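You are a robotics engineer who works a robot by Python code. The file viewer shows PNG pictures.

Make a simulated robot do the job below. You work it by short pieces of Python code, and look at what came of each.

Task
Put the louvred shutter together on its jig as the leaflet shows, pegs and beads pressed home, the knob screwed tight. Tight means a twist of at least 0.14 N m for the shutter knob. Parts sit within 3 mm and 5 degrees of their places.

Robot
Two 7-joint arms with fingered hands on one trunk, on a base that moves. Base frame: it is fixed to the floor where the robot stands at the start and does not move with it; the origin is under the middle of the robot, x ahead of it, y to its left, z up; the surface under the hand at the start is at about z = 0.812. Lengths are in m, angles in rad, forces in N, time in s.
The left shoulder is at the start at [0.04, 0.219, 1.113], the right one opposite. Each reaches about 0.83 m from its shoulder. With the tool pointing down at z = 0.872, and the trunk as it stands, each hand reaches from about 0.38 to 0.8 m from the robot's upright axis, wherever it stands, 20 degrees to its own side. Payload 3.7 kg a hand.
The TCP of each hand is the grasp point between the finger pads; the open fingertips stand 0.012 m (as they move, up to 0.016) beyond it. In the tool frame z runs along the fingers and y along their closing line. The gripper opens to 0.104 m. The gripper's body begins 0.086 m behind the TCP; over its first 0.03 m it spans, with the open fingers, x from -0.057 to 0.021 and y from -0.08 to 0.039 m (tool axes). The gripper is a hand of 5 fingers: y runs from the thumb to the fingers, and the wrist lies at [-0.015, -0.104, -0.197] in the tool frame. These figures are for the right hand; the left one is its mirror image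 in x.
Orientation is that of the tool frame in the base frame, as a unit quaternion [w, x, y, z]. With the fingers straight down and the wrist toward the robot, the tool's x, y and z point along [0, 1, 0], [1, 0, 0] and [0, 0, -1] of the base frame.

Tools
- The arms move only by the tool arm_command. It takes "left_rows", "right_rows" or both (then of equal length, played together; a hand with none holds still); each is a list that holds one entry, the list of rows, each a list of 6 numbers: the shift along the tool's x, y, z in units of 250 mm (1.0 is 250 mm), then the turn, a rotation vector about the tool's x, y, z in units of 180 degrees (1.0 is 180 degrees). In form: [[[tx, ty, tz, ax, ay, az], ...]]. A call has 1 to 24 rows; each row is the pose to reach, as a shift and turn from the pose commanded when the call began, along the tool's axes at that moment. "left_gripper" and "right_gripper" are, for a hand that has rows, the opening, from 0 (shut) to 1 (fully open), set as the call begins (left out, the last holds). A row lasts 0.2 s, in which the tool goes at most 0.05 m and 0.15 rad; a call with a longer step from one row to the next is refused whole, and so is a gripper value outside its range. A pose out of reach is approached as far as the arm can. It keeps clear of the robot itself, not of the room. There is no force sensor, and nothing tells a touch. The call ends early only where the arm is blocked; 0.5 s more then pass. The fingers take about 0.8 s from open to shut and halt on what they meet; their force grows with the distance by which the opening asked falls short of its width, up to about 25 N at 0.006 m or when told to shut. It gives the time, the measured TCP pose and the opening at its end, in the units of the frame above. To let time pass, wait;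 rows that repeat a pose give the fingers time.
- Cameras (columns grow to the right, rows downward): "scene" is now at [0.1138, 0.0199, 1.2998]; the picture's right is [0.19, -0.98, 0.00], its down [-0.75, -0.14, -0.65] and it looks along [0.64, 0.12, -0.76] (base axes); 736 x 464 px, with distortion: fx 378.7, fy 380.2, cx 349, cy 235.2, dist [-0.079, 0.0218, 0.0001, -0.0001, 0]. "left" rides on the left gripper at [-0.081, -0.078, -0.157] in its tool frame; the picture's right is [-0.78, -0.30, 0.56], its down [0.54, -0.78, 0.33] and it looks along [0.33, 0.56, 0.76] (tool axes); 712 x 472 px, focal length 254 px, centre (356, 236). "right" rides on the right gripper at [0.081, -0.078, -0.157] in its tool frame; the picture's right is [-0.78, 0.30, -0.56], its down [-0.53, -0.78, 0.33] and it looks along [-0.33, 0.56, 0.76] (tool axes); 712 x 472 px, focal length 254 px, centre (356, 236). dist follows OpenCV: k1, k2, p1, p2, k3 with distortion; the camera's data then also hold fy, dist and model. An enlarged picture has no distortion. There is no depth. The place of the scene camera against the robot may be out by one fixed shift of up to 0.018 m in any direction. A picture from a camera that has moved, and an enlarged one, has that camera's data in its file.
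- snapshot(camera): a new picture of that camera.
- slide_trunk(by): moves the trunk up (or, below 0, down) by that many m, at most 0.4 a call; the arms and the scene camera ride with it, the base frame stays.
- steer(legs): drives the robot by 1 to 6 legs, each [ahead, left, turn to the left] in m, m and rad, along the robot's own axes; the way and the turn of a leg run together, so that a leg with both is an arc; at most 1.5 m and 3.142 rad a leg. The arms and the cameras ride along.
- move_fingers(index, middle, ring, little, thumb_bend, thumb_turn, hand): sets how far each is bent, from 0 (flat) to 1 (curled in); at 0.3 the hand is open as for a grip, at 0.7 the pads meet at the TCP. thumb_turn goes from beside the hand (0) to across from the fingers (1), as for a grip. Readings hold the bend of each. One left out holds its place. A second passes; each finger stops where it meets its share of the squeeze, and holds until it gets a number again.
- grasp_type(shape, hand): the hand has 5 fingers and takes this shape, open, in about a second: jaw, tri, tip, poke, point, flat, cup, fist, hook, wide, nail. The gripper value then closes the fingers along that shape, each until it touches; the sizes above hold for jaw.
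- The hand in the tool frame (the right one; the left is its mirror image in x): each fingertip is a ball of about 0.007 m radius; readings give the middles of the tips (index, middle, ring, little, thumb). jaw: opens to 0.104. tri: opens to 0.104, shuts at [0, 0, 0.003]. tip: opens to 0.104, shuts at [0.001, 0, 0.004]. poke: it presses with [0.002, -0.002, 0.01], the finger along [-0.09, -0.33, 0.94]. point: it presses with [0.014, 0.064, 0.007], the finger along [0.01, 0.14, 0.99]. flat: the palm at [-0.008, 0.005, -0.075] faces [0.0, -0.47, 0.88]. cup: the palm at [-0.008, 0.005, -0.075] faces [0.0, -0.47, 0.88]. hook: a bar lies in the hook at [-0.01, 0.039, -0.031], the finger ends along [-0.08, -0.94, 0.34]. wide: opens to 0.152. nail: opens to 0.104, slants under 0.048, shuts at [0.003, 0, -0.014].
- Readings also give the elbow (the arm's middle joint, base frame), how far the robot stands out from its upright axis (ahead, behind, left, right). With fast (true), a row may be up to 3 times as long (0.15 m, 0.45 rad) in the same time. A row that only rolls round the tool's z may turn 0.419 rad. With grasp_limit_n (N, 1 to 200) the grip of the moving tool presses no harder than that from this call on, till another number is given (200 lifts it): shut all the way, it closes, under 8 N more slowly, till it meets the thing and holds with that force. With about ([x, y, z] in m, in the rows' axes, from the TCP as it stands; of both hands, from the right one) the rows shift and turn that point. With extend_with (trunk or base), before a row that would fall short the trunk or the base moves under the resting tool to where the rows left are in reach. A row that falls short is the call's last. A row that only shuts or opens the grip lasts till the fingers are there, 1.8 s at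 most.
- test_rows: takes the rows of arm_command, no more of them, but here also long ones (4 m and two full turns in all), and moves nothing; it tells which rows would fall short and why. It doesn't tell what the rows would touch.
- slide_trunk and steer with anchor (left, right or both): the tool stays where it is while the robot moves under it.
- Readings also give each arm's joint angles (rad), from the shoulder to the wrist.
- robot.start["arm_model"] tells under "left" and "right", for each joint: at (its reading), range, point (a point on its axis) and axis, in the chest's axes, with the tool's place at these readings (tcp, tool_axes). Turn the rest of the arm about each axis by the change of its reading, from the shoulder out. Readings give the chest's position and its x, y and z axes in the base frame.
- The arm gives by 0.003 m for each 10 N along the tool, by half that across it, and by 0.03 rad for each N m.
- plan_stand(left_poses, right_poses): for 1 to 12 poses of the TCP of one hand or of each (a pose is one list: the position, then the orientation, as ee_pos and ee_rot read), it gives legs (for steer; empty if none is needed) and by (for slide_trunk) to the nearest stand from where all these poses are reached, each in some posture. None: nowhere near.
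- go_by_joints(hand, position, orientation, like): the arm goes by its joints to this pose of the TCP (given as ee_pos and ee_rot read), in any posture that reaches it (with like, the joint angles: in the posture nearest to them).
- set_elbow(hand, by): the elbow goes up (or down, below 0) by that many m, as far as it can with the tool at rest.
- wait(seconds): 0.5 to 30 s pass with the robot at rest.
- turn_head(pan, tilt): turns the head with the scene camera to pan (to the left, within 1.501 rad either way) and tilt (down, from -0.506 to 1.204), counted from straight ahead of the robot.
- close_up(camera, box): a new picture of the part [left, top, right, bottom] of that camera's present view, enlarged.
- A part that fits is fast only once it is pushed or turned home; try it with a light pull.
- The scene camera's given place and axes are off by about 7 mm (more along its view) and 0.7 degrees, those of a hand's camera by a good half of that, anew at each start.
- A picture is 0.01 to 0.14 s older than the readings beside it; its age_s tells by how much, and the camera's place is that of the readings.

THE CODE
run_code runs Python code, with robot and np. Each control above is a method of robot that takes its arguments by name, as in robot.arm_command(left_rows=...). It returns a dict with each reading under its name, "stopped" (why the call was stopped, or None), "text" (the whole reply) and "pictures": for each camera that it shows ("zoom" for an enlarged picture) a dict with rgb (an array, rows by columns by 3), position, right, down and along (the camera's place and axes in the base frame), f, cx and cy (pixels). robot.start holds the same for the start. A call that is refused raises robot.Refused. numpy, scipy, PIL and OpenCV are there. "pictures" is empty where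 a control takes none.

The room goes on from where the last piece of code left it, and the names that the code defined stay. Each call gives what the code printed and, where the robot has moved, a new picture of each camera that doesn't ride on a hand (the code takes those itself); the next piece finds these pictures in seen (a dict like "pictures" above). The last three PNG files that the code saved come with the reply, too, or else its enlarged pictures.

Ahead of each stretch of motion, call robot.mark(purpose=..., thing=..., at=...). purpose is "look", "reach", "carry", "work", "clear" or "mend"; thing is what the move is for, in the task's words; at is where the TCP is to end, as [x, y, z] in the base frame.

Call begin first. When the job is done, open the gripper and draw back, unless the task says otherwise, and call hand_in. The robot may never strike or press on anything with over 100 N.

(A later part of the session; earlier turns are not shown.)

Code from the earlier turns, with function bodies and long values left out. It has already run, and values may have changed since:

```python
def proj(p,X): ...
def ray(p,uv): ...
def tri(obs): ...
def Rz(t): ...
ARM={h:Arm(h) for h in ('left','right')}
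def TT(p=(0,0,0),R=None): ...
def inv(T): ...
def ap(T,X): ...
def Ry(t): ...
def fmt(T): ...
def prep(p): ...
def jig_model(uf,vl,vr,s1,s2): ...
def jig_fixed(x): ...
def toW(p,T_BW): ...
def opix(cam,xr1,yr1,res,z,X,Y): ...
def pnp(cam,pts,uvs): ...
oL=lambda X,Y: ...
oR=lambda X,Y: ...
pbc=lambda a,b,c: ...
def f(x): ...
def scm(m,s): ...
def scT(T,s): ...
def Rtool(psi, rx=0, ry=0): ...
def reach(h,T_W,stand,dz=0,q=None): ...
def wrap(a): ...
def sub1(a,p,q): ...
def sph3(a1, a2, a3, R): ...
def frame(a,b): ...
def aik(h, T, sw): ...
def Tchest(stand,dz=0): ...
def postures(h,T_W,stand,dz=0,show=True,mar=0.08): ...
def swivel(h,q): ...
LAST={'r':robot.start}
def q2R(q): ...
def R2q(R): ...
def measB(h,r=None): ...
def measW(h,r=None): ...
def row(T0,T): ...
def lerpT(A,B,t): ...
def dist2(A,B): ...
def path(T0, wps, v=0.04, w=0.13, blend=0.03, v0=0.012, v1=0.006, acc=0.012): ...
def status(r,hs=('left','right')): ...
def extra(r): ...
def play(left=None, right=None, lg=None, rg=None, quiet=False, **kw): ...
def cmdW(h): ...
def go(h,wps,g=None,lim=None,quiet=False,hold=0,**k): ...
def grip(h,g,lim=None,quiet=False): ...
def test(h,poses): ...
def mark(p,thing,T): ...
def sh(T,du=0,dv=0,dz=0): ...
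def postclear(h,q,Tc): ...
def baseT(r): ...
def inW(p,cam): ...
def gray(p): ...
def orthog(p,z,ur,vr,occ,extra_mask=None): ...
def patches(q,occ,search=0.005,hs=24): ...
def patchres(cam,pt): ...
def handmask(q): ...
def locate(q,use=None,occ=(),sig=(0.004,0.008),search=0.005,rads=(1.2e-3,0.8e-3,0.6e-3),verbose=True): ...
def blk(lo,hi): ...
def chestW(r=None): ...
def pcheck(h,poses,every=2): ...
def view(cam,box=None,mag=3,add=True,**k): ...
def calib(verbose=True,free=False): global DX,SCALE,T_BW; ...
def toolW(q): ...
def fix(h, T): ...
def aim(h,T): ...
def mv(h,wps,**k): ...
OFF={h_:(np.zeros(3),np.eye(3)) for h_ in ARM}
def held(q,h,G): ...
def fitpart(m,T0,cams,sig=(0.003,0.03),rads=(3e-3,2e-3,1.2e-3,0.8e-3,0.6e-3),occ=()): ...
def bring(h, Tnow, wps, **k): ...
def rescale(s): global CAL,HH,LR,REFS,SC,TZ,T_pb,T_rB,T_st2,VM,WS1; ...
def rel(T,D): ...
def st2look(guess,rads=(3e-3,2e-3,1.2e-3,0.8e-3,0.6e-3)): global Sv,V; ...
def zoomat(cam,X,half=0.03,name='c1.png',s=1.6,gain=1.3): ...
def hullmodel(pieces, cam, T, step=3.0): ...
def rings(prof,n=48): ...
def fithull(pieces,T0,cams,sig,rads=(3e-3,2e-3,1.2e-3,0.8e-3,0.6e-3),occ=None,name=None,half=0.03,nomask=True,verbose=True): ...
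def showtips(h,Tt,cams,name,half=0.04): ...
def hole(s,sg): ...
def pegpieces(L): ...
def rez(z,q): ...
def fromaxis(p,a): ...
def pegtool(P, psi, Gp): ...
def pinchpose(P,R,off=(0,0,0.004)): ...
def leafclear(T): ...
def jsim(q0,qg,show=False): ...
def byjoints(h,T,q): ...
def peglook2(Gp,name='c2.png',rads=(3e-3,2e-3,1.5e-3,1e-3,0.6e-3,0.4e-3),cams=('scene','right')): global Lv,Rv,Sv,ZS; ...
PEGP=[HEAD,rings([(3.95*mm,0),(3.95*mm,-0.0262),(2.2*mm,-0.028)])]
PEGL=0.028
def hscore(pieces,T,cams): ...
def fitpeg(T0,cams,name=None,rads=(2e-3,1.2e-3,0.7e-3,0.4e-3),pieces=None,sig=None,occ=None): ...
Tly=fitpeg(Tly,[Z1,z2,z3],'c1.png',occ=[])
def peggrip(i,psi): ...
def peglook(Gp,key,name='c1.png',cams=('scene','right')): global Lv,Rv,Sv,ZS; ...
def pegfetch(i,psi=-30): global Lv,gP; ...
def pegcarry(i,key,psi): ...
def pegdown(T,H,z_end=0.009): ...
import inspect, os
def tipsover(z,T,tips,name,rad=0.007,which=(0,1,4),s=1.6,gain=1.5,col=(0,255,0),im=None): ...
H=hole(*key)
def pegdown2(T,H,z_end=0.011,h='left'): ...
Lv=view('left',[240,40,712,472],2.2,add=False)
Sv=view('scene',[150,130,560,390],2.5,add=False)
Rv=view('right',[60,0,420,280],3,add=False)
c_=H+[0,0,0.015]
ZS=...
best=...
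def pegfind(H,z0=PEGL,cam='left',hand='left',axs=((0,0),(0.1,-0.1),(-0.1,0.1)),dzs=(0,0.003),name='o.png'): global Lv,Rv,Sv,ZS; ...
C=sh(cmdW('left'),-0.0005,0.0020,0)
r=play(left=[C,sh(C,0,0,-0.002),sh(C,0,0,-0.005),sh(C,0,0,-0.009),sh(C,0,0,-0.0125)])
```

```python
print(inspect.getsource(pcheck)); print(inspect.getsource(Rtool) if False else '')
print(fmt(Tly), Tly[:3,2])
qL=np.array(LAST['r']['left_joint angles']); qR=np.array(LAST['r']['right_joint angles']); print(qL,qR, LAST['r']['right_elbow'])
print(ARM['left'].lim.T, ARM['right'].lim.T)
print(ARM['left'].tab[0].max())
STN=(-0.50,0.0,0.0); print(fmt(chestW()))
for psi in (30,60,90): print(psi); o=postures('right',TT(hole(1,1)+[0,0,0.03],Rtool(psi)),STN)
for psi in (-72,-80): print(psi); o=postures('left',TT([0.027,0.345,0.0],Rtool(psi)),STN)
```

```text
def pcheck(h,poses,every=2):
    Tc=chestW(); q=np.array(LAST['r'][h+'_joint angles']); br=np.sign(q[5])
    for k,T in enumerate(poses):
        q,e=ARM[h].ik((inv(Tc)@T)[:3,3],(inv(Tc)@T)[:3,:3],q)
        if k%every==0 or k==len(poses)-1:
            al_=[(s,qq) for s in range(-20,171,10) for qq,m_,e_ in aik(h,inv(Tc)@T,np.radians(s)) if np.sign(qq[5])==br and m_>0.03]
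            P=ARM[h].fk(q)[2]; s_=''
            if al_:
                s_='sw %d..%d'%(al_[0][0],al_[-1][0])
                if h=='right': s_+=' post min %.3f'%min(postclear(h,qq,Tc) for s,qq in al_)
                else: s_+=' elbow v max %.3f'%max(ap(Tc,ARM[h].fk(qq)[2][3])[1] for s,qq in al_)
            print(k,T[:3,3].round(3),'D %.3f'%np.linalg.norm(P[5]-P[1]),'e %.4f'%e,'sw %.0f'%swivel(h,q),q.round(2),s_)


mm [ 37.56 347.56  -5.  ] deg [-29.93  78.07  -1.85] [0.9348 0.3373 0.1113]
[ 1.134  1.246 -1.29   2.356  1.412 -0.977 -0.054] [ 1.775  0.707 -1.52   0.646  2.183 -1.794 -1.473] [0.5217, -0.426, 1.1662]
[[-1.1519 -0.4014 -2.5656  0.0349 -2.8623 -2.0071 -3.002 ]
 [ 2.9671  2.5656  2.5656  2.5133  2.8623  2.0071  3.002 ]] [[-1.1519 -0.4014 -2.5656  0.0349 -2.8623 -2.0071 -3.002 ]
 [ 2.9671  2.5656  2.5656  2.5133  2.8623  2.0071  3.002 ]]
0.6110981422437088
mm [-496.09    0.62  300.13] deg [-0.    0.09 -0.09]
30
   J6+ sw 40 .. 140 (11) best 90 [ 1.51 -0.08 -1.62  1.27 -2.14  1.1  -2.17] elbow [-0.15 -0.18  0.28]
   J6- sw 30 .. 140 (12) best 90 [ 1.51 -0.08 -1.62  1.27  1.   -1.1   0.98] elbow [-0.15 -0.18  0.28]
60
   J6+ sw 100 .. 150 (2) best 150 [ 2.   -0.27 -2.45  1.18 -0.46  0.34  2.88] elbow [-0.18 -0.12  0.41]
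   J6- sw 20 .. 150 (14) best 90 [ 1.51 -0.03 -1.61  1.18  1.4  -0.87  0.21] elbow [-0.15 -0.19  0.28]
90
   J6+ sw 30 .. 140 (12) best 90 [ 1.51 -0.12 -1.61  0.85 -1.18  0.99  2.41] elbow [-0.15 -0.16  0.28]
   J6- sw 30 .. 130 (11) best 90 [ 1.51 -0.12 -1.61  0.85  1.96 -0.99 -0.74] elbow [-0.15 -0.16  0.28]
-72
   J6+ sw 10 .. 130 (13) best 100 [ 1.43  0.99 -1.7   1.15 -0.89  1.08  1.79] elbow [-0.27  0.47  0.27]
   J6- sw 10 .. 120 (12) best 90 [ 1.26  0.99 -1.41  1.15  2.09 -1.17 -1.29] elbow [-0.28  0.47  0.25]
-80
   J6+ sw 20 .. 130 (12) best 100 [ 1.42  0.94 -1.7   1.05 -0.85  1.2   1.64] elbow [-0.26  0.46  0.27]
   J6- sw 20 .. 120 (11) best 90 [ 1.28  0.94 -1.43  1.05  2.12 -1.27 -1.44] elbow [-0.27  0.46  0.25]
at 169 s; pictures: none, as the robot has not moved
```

```python
def handover(P,al,yaw,roll=0):
    R=Rz(np.radians(yaw))@Ry(-np.radians(al))@Rtool(-90); TL=TT(P,R)
    Rr=np.c_[-R[:,2],-R[:,1],-R[:,0]]@Rz(np.radians(roll)); TR=TT(ap(TL,[0.023,0,-0.008]),Rr); return TL,TR
Tc=chestW()
def best(h,T,q0):
    o=[(m,s,q,ap(Tc,e)) for s in range(20,141,10) for q,m,e in aik(h,inv(Tc)@T,np.radians(s)) if q[5]<0 and m>0.05 and q[1]<1.57]
    if not o: return None
    b=min(o,key=lambda t:np.abs(t[2]-q0).max()-0.5*min(t[0],0.4)); return len(o),b
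qL0=np.array([1.26,0.99,-1.41,1.15,2.09,-1.17,-1.29]); qR0=np.array([1.51,-0.03,-1.61,1.18,1.4,-0.87,0.21])
for P in ([-0.06,0.12,0.15],[-0.03,0.17,0.15]):
  for yaw in (-20,0,20):
    for al in (45,60,75,90):
        TL,TR=handover(P,al,yaw); a=best('left',TL,qL0); b=best('right',TR,qR)
        print(P,yaw,al,'L',None if a is None else (a[0],a[1][1],a[1][2].round(2)),'R',None if b is None else (b[0],b[1][1],b[1][2].round(2)))
```

```text
[-0.06, 0.12, 0.15] -20 45 L (10, 50, array([ 0.65,  0.81, -0.4 ,  2.19,  1.46, -1.25, -1.24])) R (9, 90, array([ 1.57,  0.16, -1.57,  1.07,  2.48, -1.16, -0.24]))
[-0.06, 0.12, 0.15] -20 60 L (10, 50, array([ 0.39,  0.83, -0.27,  2.3 ,  1.38, -1.02, -1.45])) R (11, 120, array([ 1.93,  0.14, -2.03,  1.28,  2.81, -0.86, -0.43]))
[-0.06, 0.12, 0.15] -20 75 L (10, 60, array([ 0.2 ,  0.96, -0.3 ,  2.33,  1.41, -0.6 , -1.72])) R (12, 120, array([ 2.01,  0.16, -1.98,  1.47,  2.44, -0.7 , -0.2 ]))
[-0.06, 0.12, 0.15] -20 90 L (9, 70, array([ 0.12,  1.05, -0.44,  2.29,  1.93, -0.21, -2.5 ])) R (13, 140, array([ 2.27,  0.04, -2.2 ,  1.64,  2.42, -0.44, -0.12]))
[-0.06, 0.12, 0.15] 0 45 L (11, 30, array([ 0.52,  0.47, -0.23,  2.37,  0.95, -1.58, -0.94])) R (9, 90, array([ 1.57, -0.21, -1.57,  0.4 ,  2.54, -1.69, -0.62]))
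[-0.06, 0.12, 0.15] 0 60 L None R (10, 100, array([ 1.7 , -0.  , -1.7 ,  0.9 ,  2.54, -1.34, -0.6 ]))
[-0.06, 0.12, 0.15] 0 75 L None R (11, 110, array([ 1.86,  0.1 , -1.83,  1.23,  2.5 , -1.03, -0.6 ]))
[-0.06, 0.12, 0.15] 0 90 L None R (12, 110, array([ 1.92,  0.17, -1.8 ,  1.5 ,  2.17, -0.83, -0.42]))
[-0.06, 0.12, 0.15] 20 45 L (12, 80, array([ 1.3 ,  0.93, -1.28,  2.46,  0.68, -1.24,  0.08])) R None
[-0.06, 0.12, 0.15] 20 60 L None R None
[-0.06, 0.12, 0.15] 20 75 L None R (10, 90, array([ 1.67, -0.04, -1.52,  0.94,  2.28, -1.46, -0.86]))
[-0.06, 0.12, 0.15] 20 90 L None R (11, 100, array([ 1.79,  0.12, -1.66,  1.31,  2.26, -1.11, -0.85]))
[-0.03, 0.17, 0.15] -20 45 L (10, 70, array([ 0.88,  1.11, -0.73,  2.04,  1.78, -0.98, -1.48])) R (9, 90, array([ 1.57, -0.11, -1.57,  0.63,  2.51, -1.3 , -0.35]))
[-0.03, 0.17, 0.15] -20 60 L (9, 70, array([ 0.54,  1.15, -0.5 ,  2.14,  1.75, -0.74, -1.7 ])) R (10, 110, array([ 1.78, -0.04, -1.85,  0.94,  2.63, -1.01, -0.36]))
[-0.03, 0.17, 0.15] -20 75 L (9, 80, array([ 0.41,  1.26, -0.57,  2.17,  2.06, -0.37, -2.24])) R (12, 130, array([ 2.02, -0.06, -2.1 ,  1.18,  2.73, -0.74, -0.4 ]))
[-0.03, 0.17, 0.15] -20 90 L (8, 60, array([ 0.01,  0.92, -0.14,  2.13,  2.07, -0.51, -2.64])) R (13, 140, array([ 2.19, -0.11, -2.18,  1.37,  2.51, -0.53, -0.21]))
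[-0.03, 0.17, 0.15] 0 45 L (10, 50, array([ 0.58,  0.84, -0.33,  2.24,  1.19, -1.24, -0.96])) R None
[-0.03, 0.17, 0.15] 0 60 L (10, 50, array([ 0.33,  0.84, -0.22,  2.35,  1.  , -1.02, -1.09])) R None
[-0.03, 0.17, 0.15] 0 75 L (10, 50, array([ 0.1 ,  0.8 , -0.17,  2.39,  0.82, -0.73, -1.27])) R (10, 110, array([ 1.81, -0.13, -1.82,  0.86,  2.54, -1.15, -0.68]))
[-0.03, 0.17, 0.15] 0 90 L (10, 50, array([-0.07,  0.76, -0.17,  2.35,  0.75, -0.39, -1.53])) R (12, 110, array([ 1.87, -0.02, -1.79,  1.21,  2.24, -0.89, -0.52]))
[-0.03, 0.17, 0.15] 20 45 L (11, 70, array([ 0.96,  1.01, -0.87,  2.36,  0.8 , -1.17, -0.25])) R None
[-0.03, 0.17, 0.15] 20 60 L None R None
[-0.03, 0.17, 0.15] 20 75 L None R None
[-0.03, 0.17, 0.15] 20 90 L (11, 20, array([-0.09,  0.32, -0.24,  2.44,  0.02, -0.7 , -1.3 ])) R (10, 90, array([ 1.68, -0.1 , -1.5 ,  0.97,  2.13, -1.26, -0.9 ]))
at 169 s; pictures: none, as the robot has not moved
```

```python
C=cmdW('left'); OFF['left']=(np.zeros(3),np.eye(3))
mark('clear','peg',sh(C,0,0,0.045))
r=grip('left',0.24,quiet=True)
hvn=TT([0.022,0.342,0.075],Rtool(-75))
r=mv('left',[(sh(C,0,0,0.04),0.02)],v1=0.03,quiet=True)
mark('mend','dropped peg',hvn)
r=mv('left',[sh(hvn,-0.05,-0.04,0.025),hvn],v0=0.03)
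r=robot.grasp_type(shape='nail',hand='left'); LAST['r']=r; print(r['left_fingertips'],r['left_grip_width'])
Lv=view('left',[200,0,712,472],2.5,add=False); print(fmt(toolW(Lv)),fmt(cmdW('left')))
Sv=view('scene',[0,130,560,390],2.5,add=False); Rv=view('right',[60,0,420,280],3,add=False)
c_=Tly[:3,3]-0.007*Tly[:3,2]
ZS=[rez(zoomat('left',c_,0.05,'c1.png',gain=1.6),Lv),rez(zoomat('scene',c_,0.05,'c2.png',gain=1.6),Sv),rez(zoomat('right',c_,0.05,None),Rv)]
Tly=fitpeg(Tly,ZS,'o.png',rads=(4e-3,3e-3,2e-3,1.2e-3,0.7e-3)); print(fmt(Tly),Tly[:3,2],np.degrees(np.arctan2(Tly[1,2],Tly[0,2])))
```

```text
["left joints allow a turn about the tool's z of: [1.745, -4.014]"]
t 173.0 stopped None out [0.622, 0.374, 0.55, 0.501] chest z 1.1103
  left W [ 23.1 344.2  75.5] err [1.1 2.2 0.5] [0.1  0.33 0.01] grip 0.023 q [ 1.28  1.02 -1.17  1.24  1.96 -1.39 -1.16] elb [-0.28  0.48  0.25]
[[-0.0009, 0.0588, 0.002], [0.0093, -0.0047, -0.0439], [0.0249, -0.0066, -0.0543], [0.0361, -0.0075, -0.0622], [-0.0004, -0.0586, 0.0009]] 0.0987
  left patches 174 (0.29) edges 1110/1217 (0.32 px) shiftW [-2.3  -0.37  0.48] [ 0.04 -0.08  0.01] vs patch only [-0.  0. -0.  0.  0.  0.] sd [0.05 0.06 0.07 0.13 0.13 0.12]
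mm [ 20.99 343.72  75.63] deg [-178.3   -23.56    0.16] mm [ 22. 342.  75.] deg [178.46  23.49  -0.  ]
  scene patches 263 (0.28) edges 1816/1927 (0.28 px) shiftW [0.21 0.02 0.24] [0.   0.01 0.  ] vs patch only [-0.  0. -0.  0.  0. -0.] sd [0.09 0.1  0.05 0.17 0.15 0.07]
  right patches 240 (0.36) edges 1828/1980 (0.31 px) shiftW [-1.44  1.21 -0.09] [-0.01 -0.04 -0.04] vs patch only [ 0.  -0.1  0.  -0.1 -0.  -0. ] sd [0.09 0.07 0.06 0.12 0.14 0.1 ]
 fit 184/200(0.50) 93/99(0.32) 72/72(0.26) sd [0.07 0.03 0.05 2.43 4.94 0.1 ]
mm [ 34.56 347.81  -5.24] deg [-29.16  78.7   -2.69] [0.942  0.3185 0.1059] 18.680892763964486
at 174 s; pictures: scene, c1.png, c2.png, o.png
```

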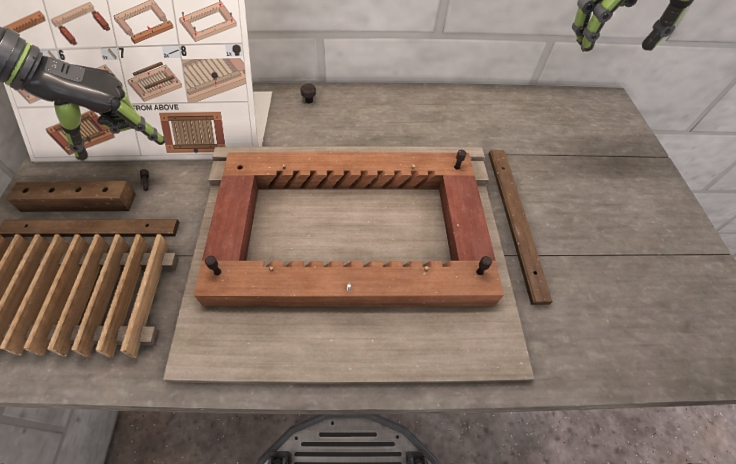

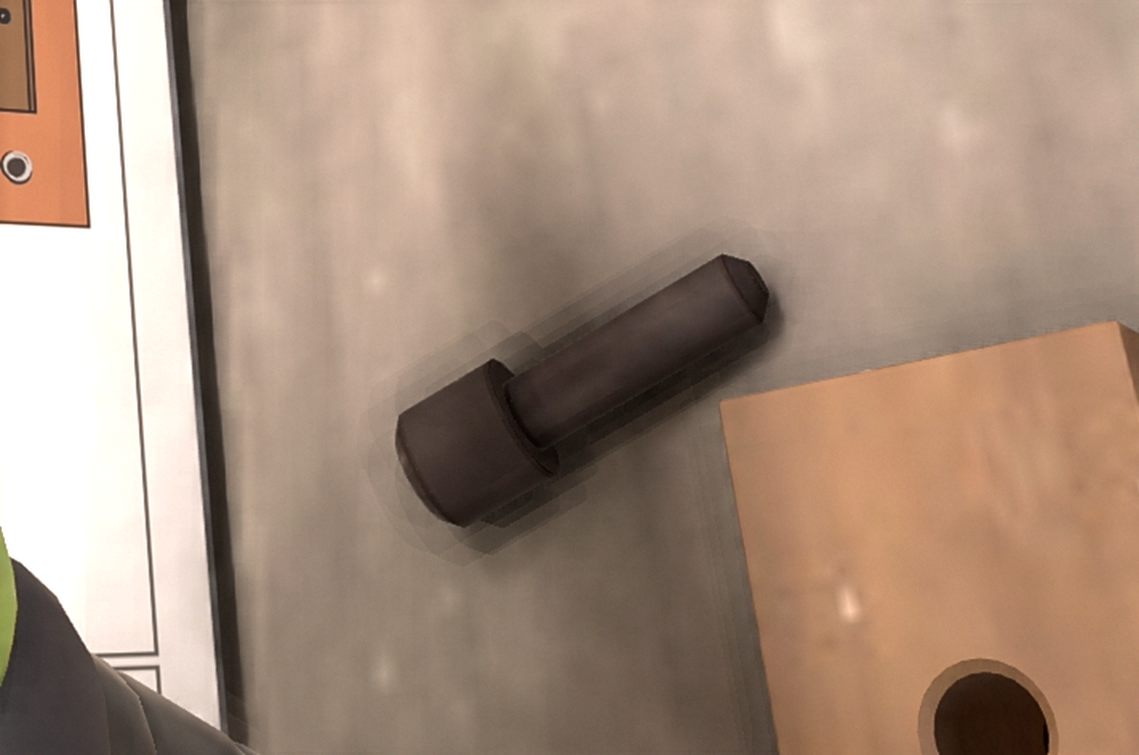

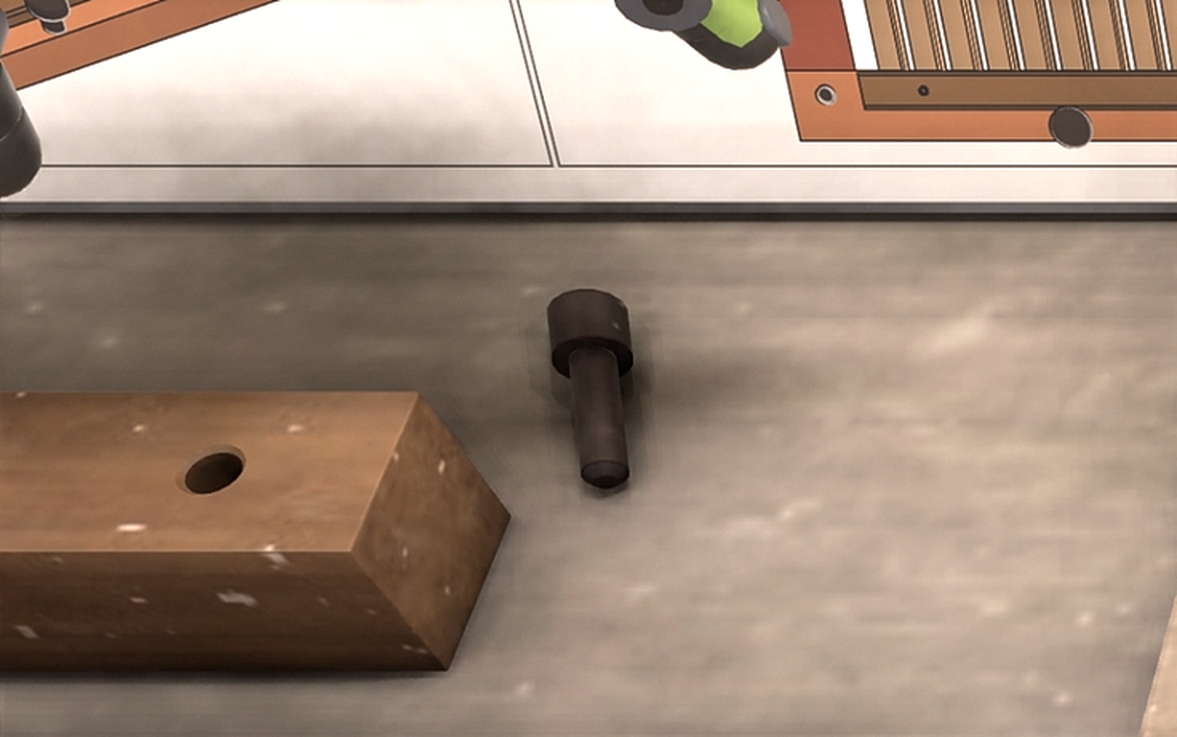

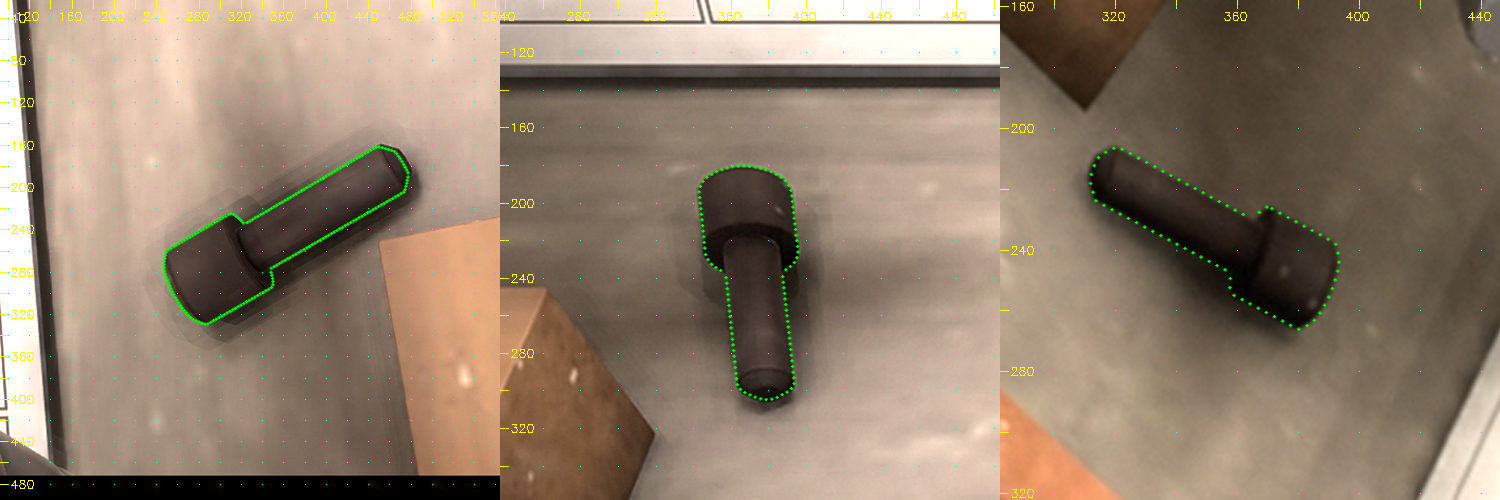

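```python
fix('left',toolW(Lv)); pp=ap(Tly,[0,0,-0.0095]); print(pp)
gN=TT([pp[0],pp[1],0.036],Rtool(-75))
mark('reach','dropped peg',[pp[0],pp[1],-0.015])
r=mv('left',[(gN,0.012)],g=0.20,lim=5); print(r['left_fingertips'])
Lv=view('left',[200,0,712,472],2.5,add=False); print(fmt(toolW(Lv)),fmt(cmdW('left')))
c_=ap(toolW(Lv),[0,0,-0.01])
z=zoomat('left',c_,0.06,'c1.png',gain=1.6); z=zoomat('scene',c_+[0,0,-0.015],0.08,'c2.png',gain=1.6); z=zoomat('right',c_+[0,0,-0.015],0.08,'c3.png',gain=1.6)
```

```text
offset [ 1.  -1.7 -0.6] [-0.14 -0.12 -0.06]
[ 0.0256  0.3448 -0.0062]
["left joints allow a turn about the tool's z of: [1.571, -4.014]"]
t 175.2 stopped None out [0.622, 0.374, 0.545, 0.501] chest z 1.1103
  left W [ 27.  342.9  35.3] err [ 0.4 -0.1 -0.1] [0.25 0.11 0.07] grip 0.0373 q [ 1.2   1.   -1.17  1.2   1.96 -1.32 -1.22] elb [-0.28  0.48  0.24]
[[-0.0015, 0.0234, -0.0137], [0.0091, -0.0026, -0.047], [0.0249, -0.0066, -0.0543], [0.0361, -0.0075, -0.0622], [-0.0016, -0.0237, -0.0156]]
  left patches 136 (0.36) edges 811/870 (0.32 px) shiftW [-0.59 -0.34  0.46] [ 0.05 -0.05 -0.06] vs patch only [-0.1  0.   0.   0.1  0.1 -0.1] sd [0.05 0.06 0.08 0.14 0.17 0.15]
mm [ 25.71 344.05  35.19] deg [-178.36  -23.58   -0.43] mm [ 26.62 343.06  35.37] deg [178.32  23.39   0.16]
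at 176 s; pictures: scene, c1.png, c2.png, c3.png
```

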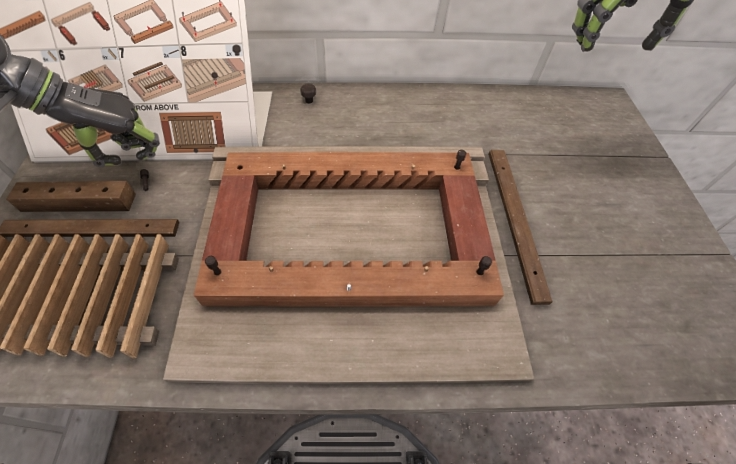

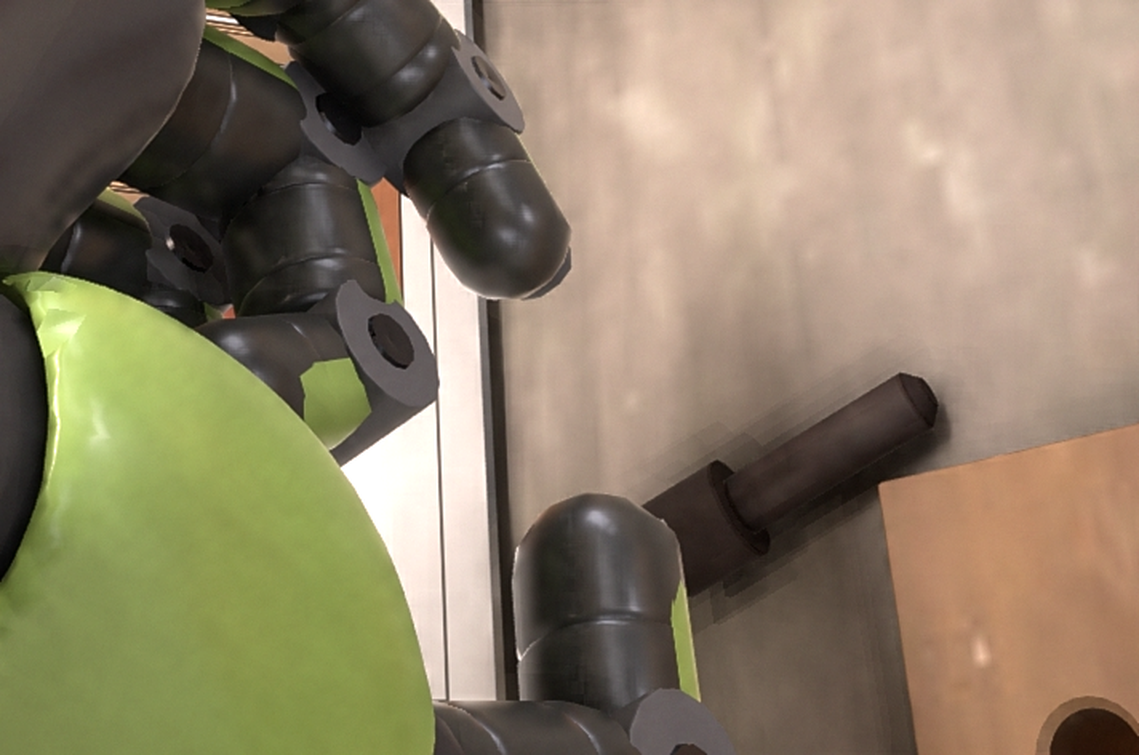

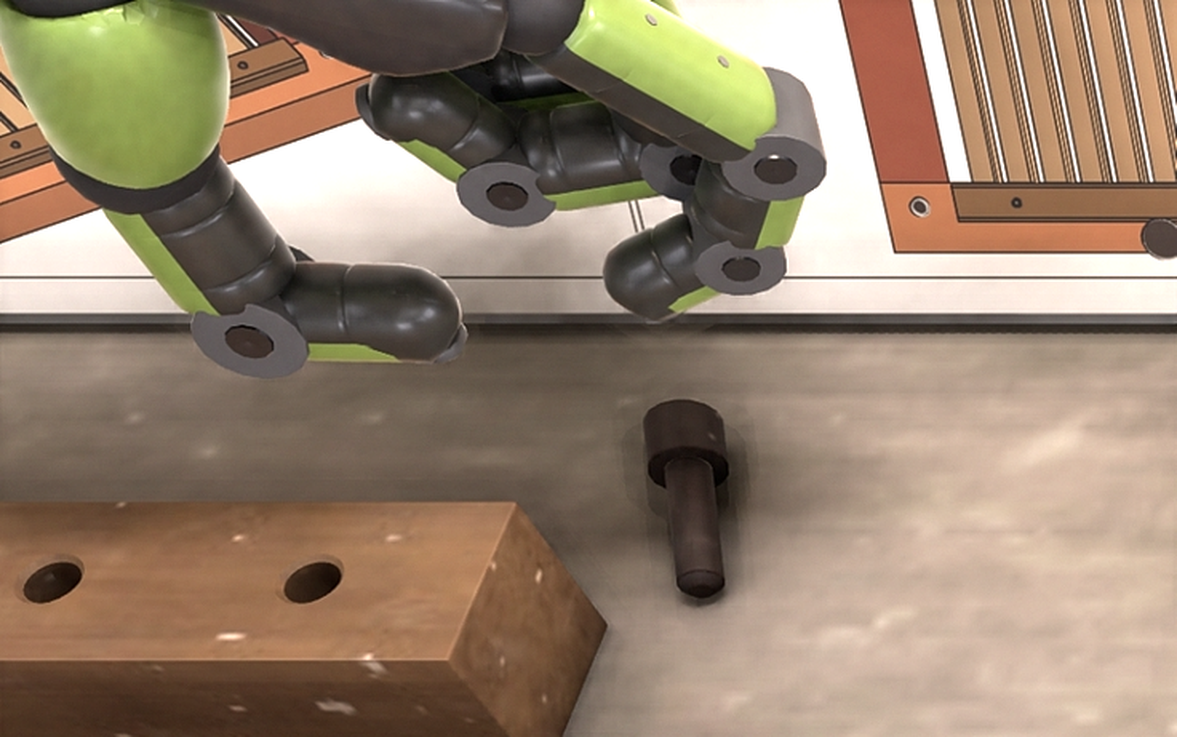

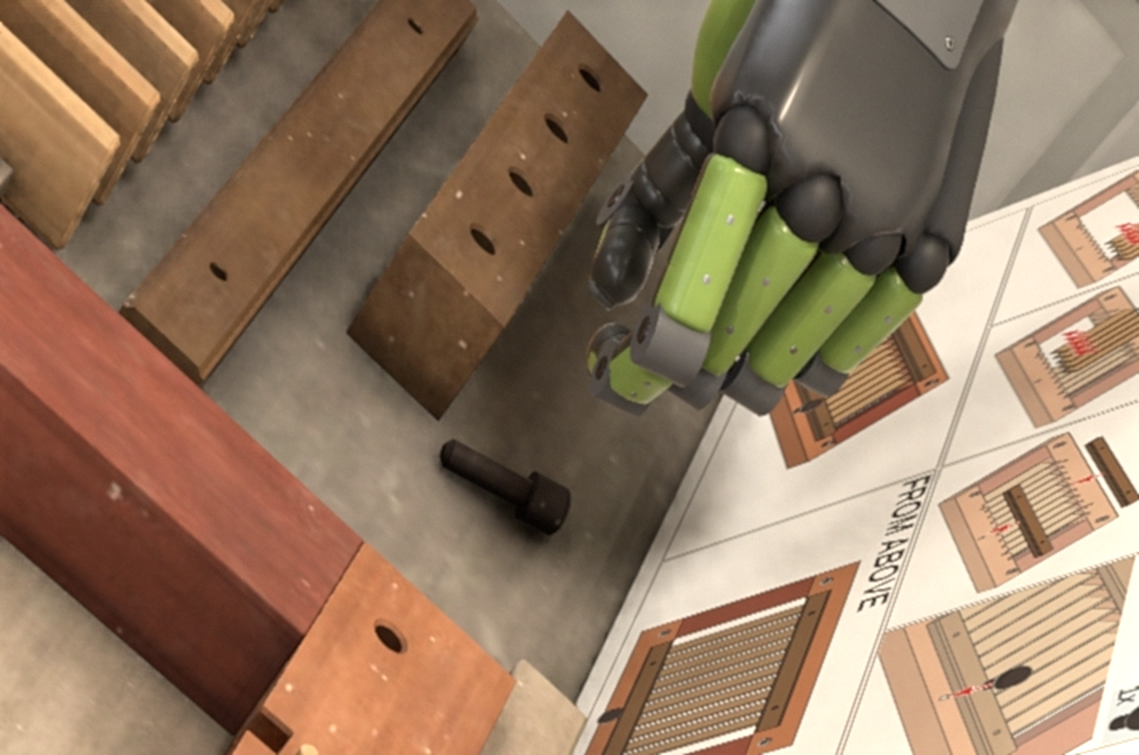

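```python
rr=robot.snapshot(camera='left'); print({k:rr[k] for k in rr if k not in('pictures','text')})
Sv=view('scene',[0,130,560,390],2.5,add=False); Rv=view('right',[60,0,420,280],3,add=False)
zl=rez(zoomat('left',c_,0.06,'c1.png',gain=1.6),Lv); zs=rez(zoomat('scene',c_+[0,0,-0.015],0.08,'c2.png',gain=1.6),Sv); zr=rez(zoomat('right',c_+[0,0,-0.015],0.08,'c3.png',gain=1.6),Rv)
import inspect
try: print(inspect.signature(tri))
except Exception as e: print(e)
```

```text
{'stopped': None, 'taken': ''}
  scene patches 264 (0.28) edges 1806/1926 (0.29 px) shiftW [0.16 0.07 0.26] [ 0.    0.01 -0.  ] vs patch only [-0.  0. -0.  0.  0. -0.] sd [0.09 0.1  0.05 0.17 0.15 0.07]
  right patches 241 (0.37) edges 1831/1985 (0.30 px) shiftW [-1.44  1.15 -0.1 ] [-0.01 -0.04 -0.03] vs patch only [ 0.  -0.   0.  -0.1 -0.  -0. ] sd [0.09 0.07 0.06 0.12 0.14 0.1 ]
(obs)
at 176 s; pictures: c1.png, c2.png, c3.png
```

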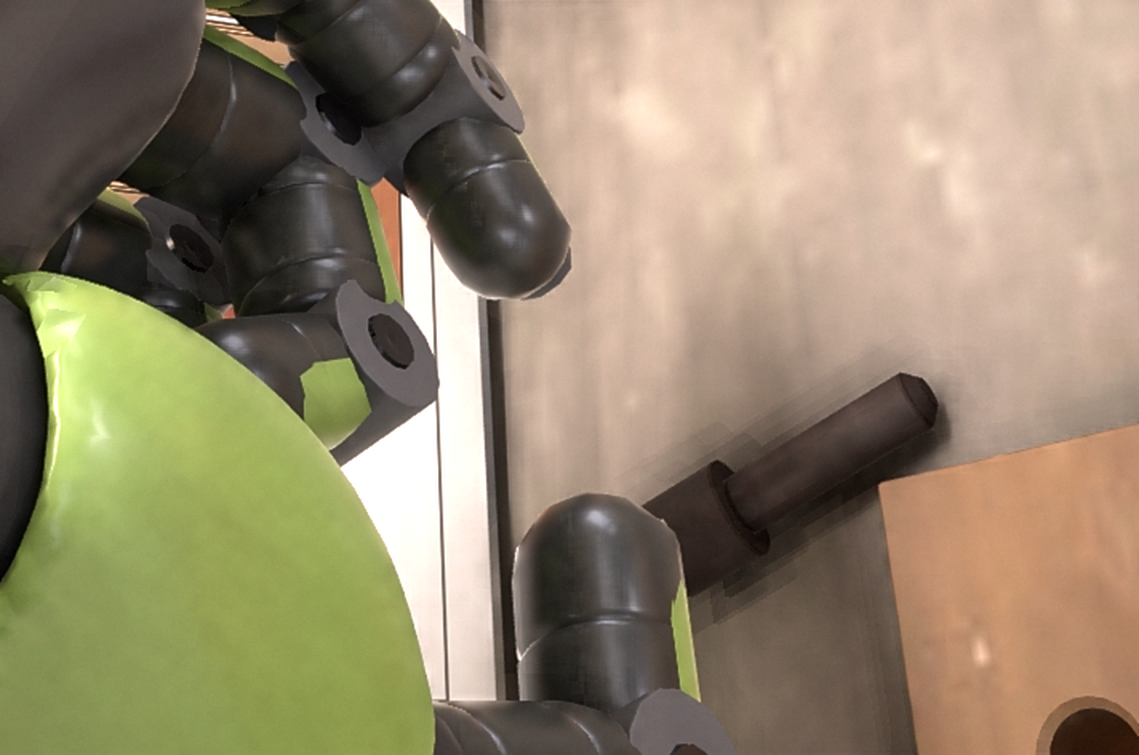

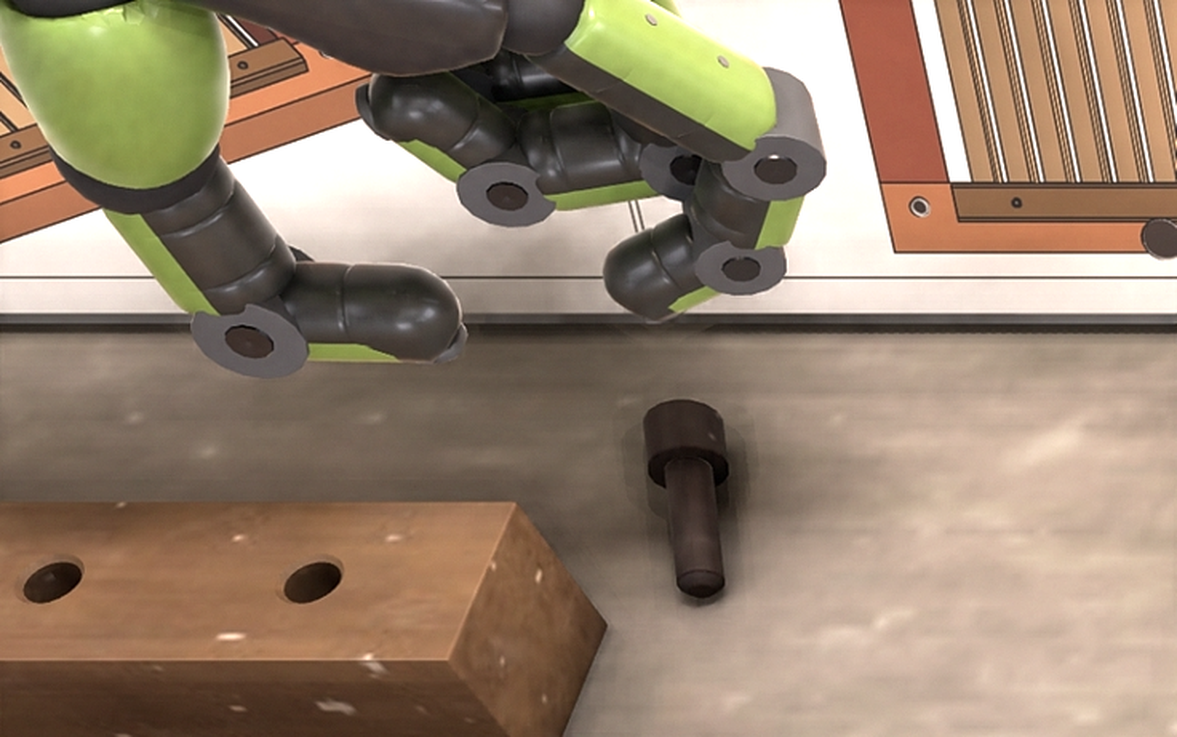

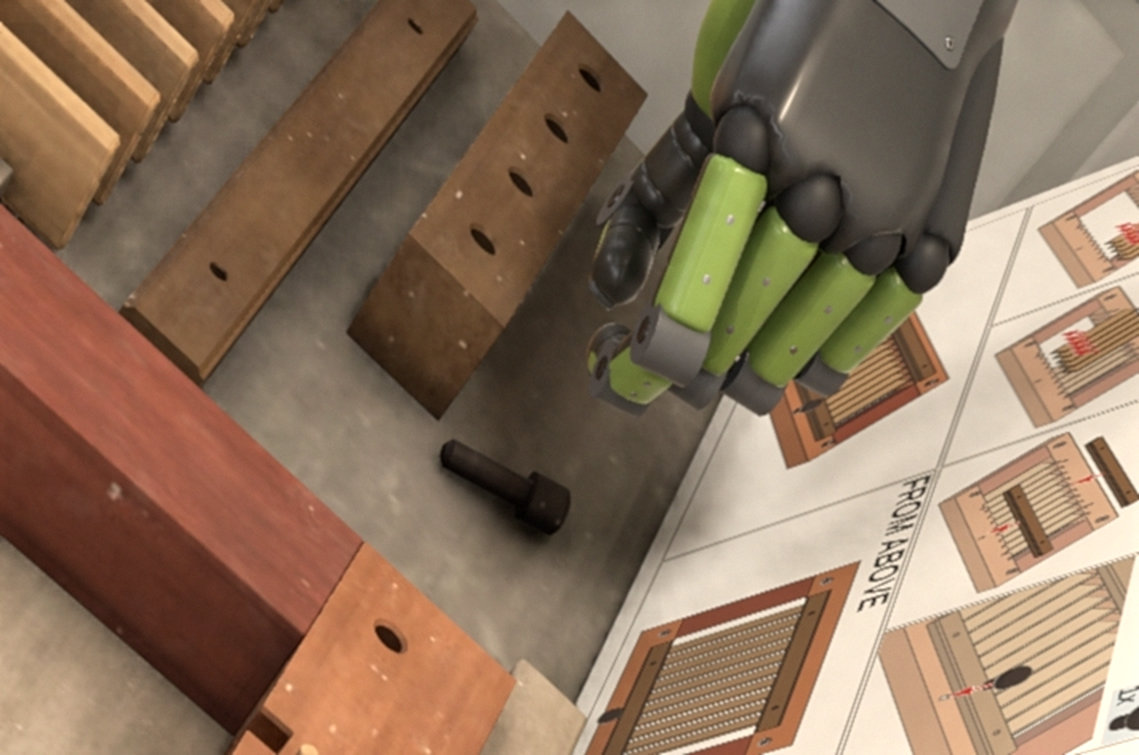

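```python
def tri2(obs,s=1.6):
    A=np.zeros((3,3));b=np.zeros(3)
    for c,uv in obs:
        d=ray(c,np.array(uv,float)/s); d=d/np.linalg.norm(d); M=np.eye(3)-np.outer(d,d); A+=M; b+=M@c['position']
    X=np.linalg.solve(A,b); return X,[ (np.linalg.norm(proj(c,X)*s-np.array(uv))).round(1) for c,uv in obs]
Ti=inv(toolW(Lv))
for n,obs in {'thumb joint face':[(zs,(249,341)),(zr,(612,203)),(zl,(690,760))],'index dip face':[(zs,(740,267)),(zr,(601,366)),(zl,(487,75))],'mid dip face':[(zs,(507,197)),(zl,(391,341))],'thumb ball':[(zs,(408,310)),(zl,(597,578)),(zr,(616,272))],'index ball':[(zs,(650,275)),(zl,(498,228))],'index pip':[(zs,(775,170)),(zr,(647,328))]}.items():
    X,e=tri2(obs); print(n,(X*1000).round(1),(ap(Ti,X)*1000).round(1),e)
# little knuckle: right-camera ray met with the plane y_tool=0.025..0.035
for yy in (0.02,0.03,0.04):
  for uv in ((832,396),(845,378),(768,413),(785,392)):
    d=ray(zr,np.array(uv)/1.6); o=ap(Ti,zr['position']); dd=Ti[:3,:3]@d; X=o+dd*(yy-o[1])/dd[1]; print(yy,uv,(X*1000).round(1),(ap(toolW(Lv),X)*1000).round(1))
```

```text
thumb joint face [  7.7 384.4  55.8] [ -6.8 -43.7 -20.6] [np.float64(9.5), np.float64(4.4), np.float64(8.6)]
index dip face [ 27.5 309.7  53.8] [ -7.1  33.6 -18.7] [np.float64(2.1), np.float64(1.2), np.float64(0.5)]
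mid dip face [ 29.5 343.4  68.5] [  3.7   1.6 -33.2] [np.float64(0.6), np.float64(1.1)]
thumb ball [ 19.4 365.6  50.9] [ -0.4 -22.5 -15.7] [np.float64(4.7), np.float64(2.8), np.float64(3.5)]
index ball [ 28.7 327.   51.3] [ -1.5  17.2 -16.2] [np.float64(1.1), np.float64(1.7)]
index pip [ 29.8 295.8  74.5] [ -8.4  47.7 -39.4] [np.float64(2.1), np.float64(1.3)]
0.02 (832, 396) [ 54.7  20.  -43.5] [ 83.5 338.9  78.9]
0.02 (845, 378) [ 54.3  20.  -49.1] [ 83.1 338.7  84.6]
0.02 (768, 413) [ 43.4  20.  -29.5] [ 72.7 336.   64.9]
0.02 (785, 392) [ 43.4  20.  -36.6] [ 72.6 335.9  72. ]
0.03 (832, 396) [ 50.6  30.  -47.7] [ 82.1 328.1  83.1]
0.03 (845, 378) [ 50.1  30.  -53.3] [ 81.6 328.   88.7]
0.03 (768, 413) [ 39.4  30.  -34. ] [ 71.4 325.3  69.3]
0.03 (785, 392) [ 39.4  30.  -40.9] [ 71.3 325.2  76.3]
0.04 (832, 396) [ 46.4  40.  -51.9] [ 80.6 317.4  87.3]
0.04 (845, 378) [ 45.9  40.  -57.4] [ 80.2 317.2  92.8]
0.04 (768, 413) [ 35.4  40.  -38.4] [ 70.1 314.5  73.7]
0.04 (785, 392) [ 35.4  40.  -45.3] [ 70.  314.5  80.6]
at 176 s; pictures: none, as the robot has not moved
```

```python
fix('left',toolW(Lv))
gN=TT([pp[0],pp[1],-0.0195],Rtool(-78))@TT([0.002,0.001,0])
mark('reach','dropped peg',gN)
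r=mv('left',[(sh(gN,0,0,0.025),0.012),(gN,0.008)],v1=0.003); print(r['left_fingertips'])
Lv=view('left',[200,0,712,472],2.5,add=False); print(fmt(toolW(Lv)),fmt(cmdW('left')))
c_=pp+[0,0,0.005]
zl=zoomat('left',c_,0.04,'c1.png',gain=1.8); zs=zoomat('scene',c_,0.06,'c2.png',gain=1.8); zr=zoomat('right',c_,0.06,'c3.png',gain=1.8)
```

```text
offset [ 0.9 -1.   0.2] [-0.26  0.14 -0.12]
["left joints allow a turn about the tool's z of: [0.873, -4.363]"]
t 177.3 stopped None out [0.622, 0.372, 0.532, 0.501] chest z 1.1138
  left W [ 27.9 343.9 -20.3] err [-0.8  0.6 -1. ] [-0.1   0.07 -0.15] grip 0.0209 q [ 1.11  0.93 -1.18  1.07  1.98 -1.29 -1.39] elb [-0.27  0.46  0.22]
[[-0.0022, 0.0171, -0.0138], [0.0091, -0.0035, -0.0466], [0.0249, -0.0066, -0.0543], [0.0363, -0.0085, -0.0621], [-0.0028, -0.0194, -0.0142]]
  left patches 84 (0.45) edges 552/578 (0.28 px) shiftW [-1.51 -0.94  0.46] [ 0.02 -0.04  0.02] vs patch only [-0.1  0.1  0.   0.2  0.4 -0.2] sd [0.06 0.07 0.13 0.19 0.29 0.25]
mm [ 27.24 343.91 -19.57] deg [178.59  18.41  -0.3 ] mm [ 28.69 343.24 -19.32] deg [178.8   18.6   -0.28]
at 177 s; pictures: scene, c1.png, c2.png, c3.png
```

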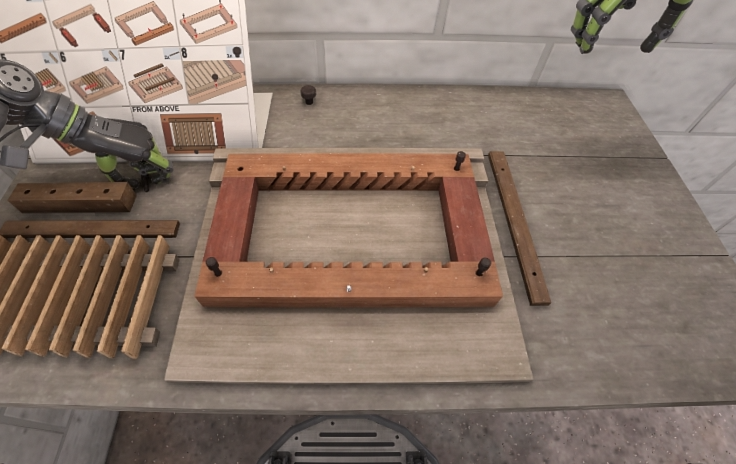

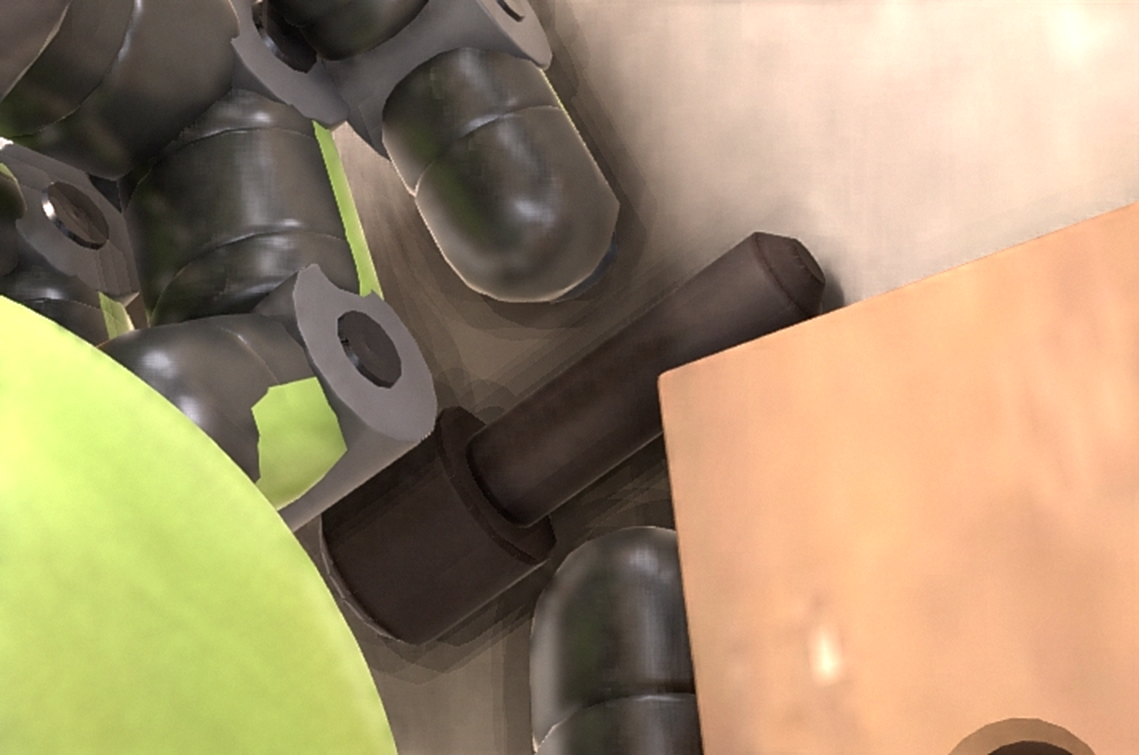

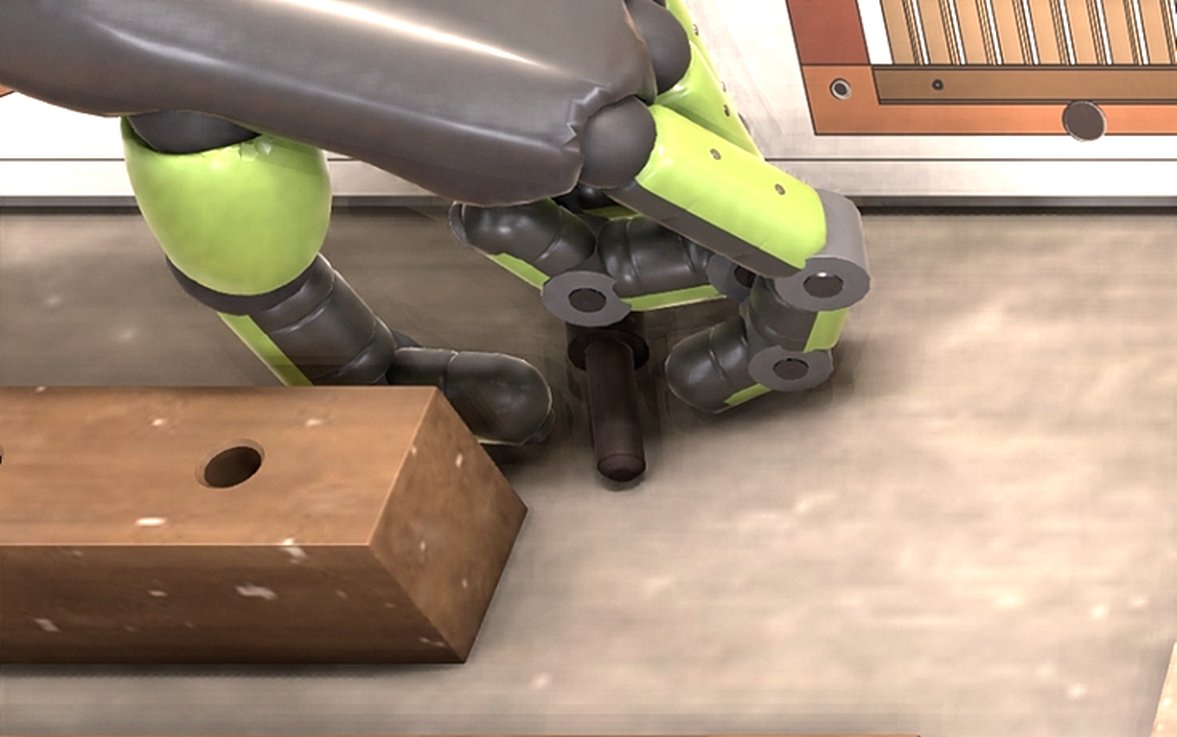

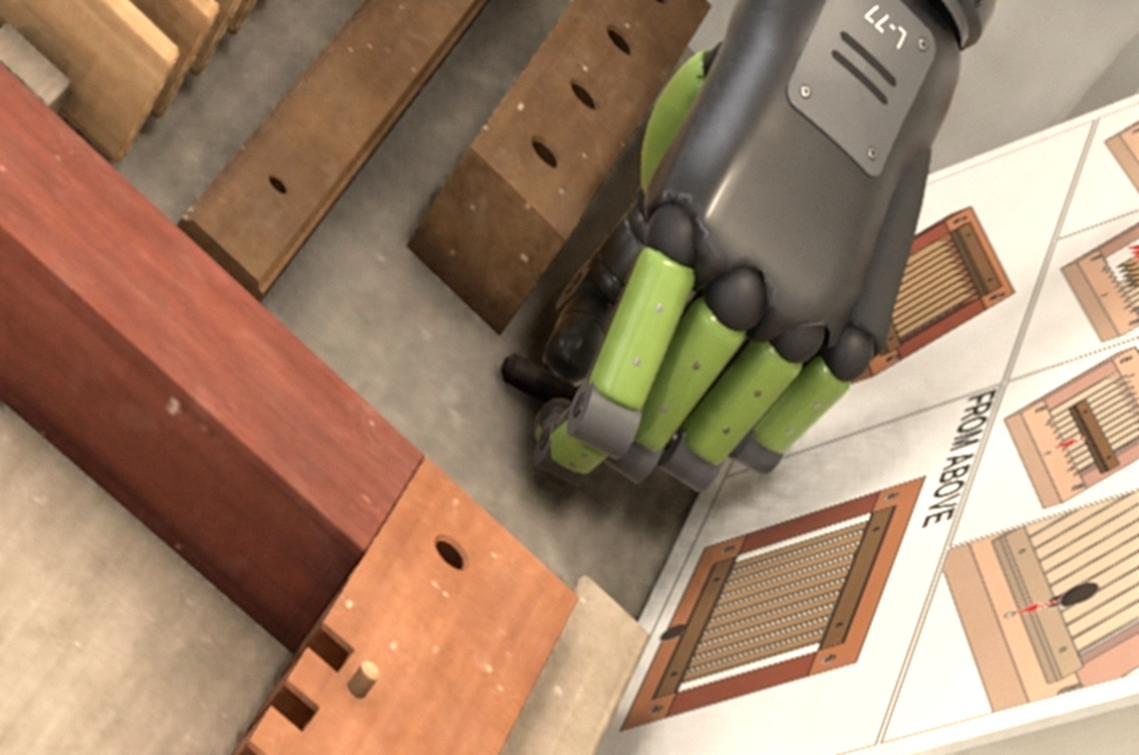

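```python
r=grip('left',0.0,lim=5); print(r['left_fingertips'])
C=cmdW('left'); mark('carry','dropped peg',sh(C,0,0,0.024))
r=play(left=[sh(C,0,0,0.008*k) for k in (1,2,3)]); print(r['left_fingertips'])
c_=ap(measW('left'),[0,0,-0.014])
zl=zoomat('left',c_,0.04,'c1.png',gain=1.8); zs=zoomat('scene',c_,0.06,'c2.png',gain=1.8); zr=zoomat('right',c_,0.06,'c3.png',gain=1.8)
```

```text
["left joints allow a turn about the tool's z of: [0.873, -4.363]"]
t 179.4 stopped None out [0.622, 0.372, 0.532, 0.501] chest z 1.1138
  left W [ 27.7 343.6 -20.6] err [-1.   0.4 -1.3] [-0.1   0.07 -0.15] grip 0.0036 q [ 1.11  0.93 -1.18  1.07  1.98 -1.29 -1.39] elb [-0.27  0.46  0.22]
[[-0.0036, 0.0074, -0.0141], [0.009, -0.0032, -0.0571], [0.0245, -0.0064, -0.0633], [0.0355, -0.0071, -0.0681], [-0.0019, -0.012, -0.0155]]
["left joints allow a turn about the tool's z of: [1.047, -4.189]"]
t 180.4 stopped None out [0.622, 0.372, 0.536, 0.501] chest z 1.1138
  left W [ 29.6 343.2   5. ] err [0.9 0.  0.3] [-0.1   0.07 -0.04] grip 0.0036 q [ 1.15  0.94 -1.17  1.1   1.97 -1.33 -1.35] elb [-0.27  0.47  0.22]
[[-0.0036, 0.0074, -0.0141], [0.0099, -0.0031, -0.0566], [0.026, -0.0056, -0.0641], [0.0363, -0.006, -0.0691], [-0.0019, -0.012, -0.0155]]
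at 180 s; pictures: scene, c1.png, c2.png, c3.png
```

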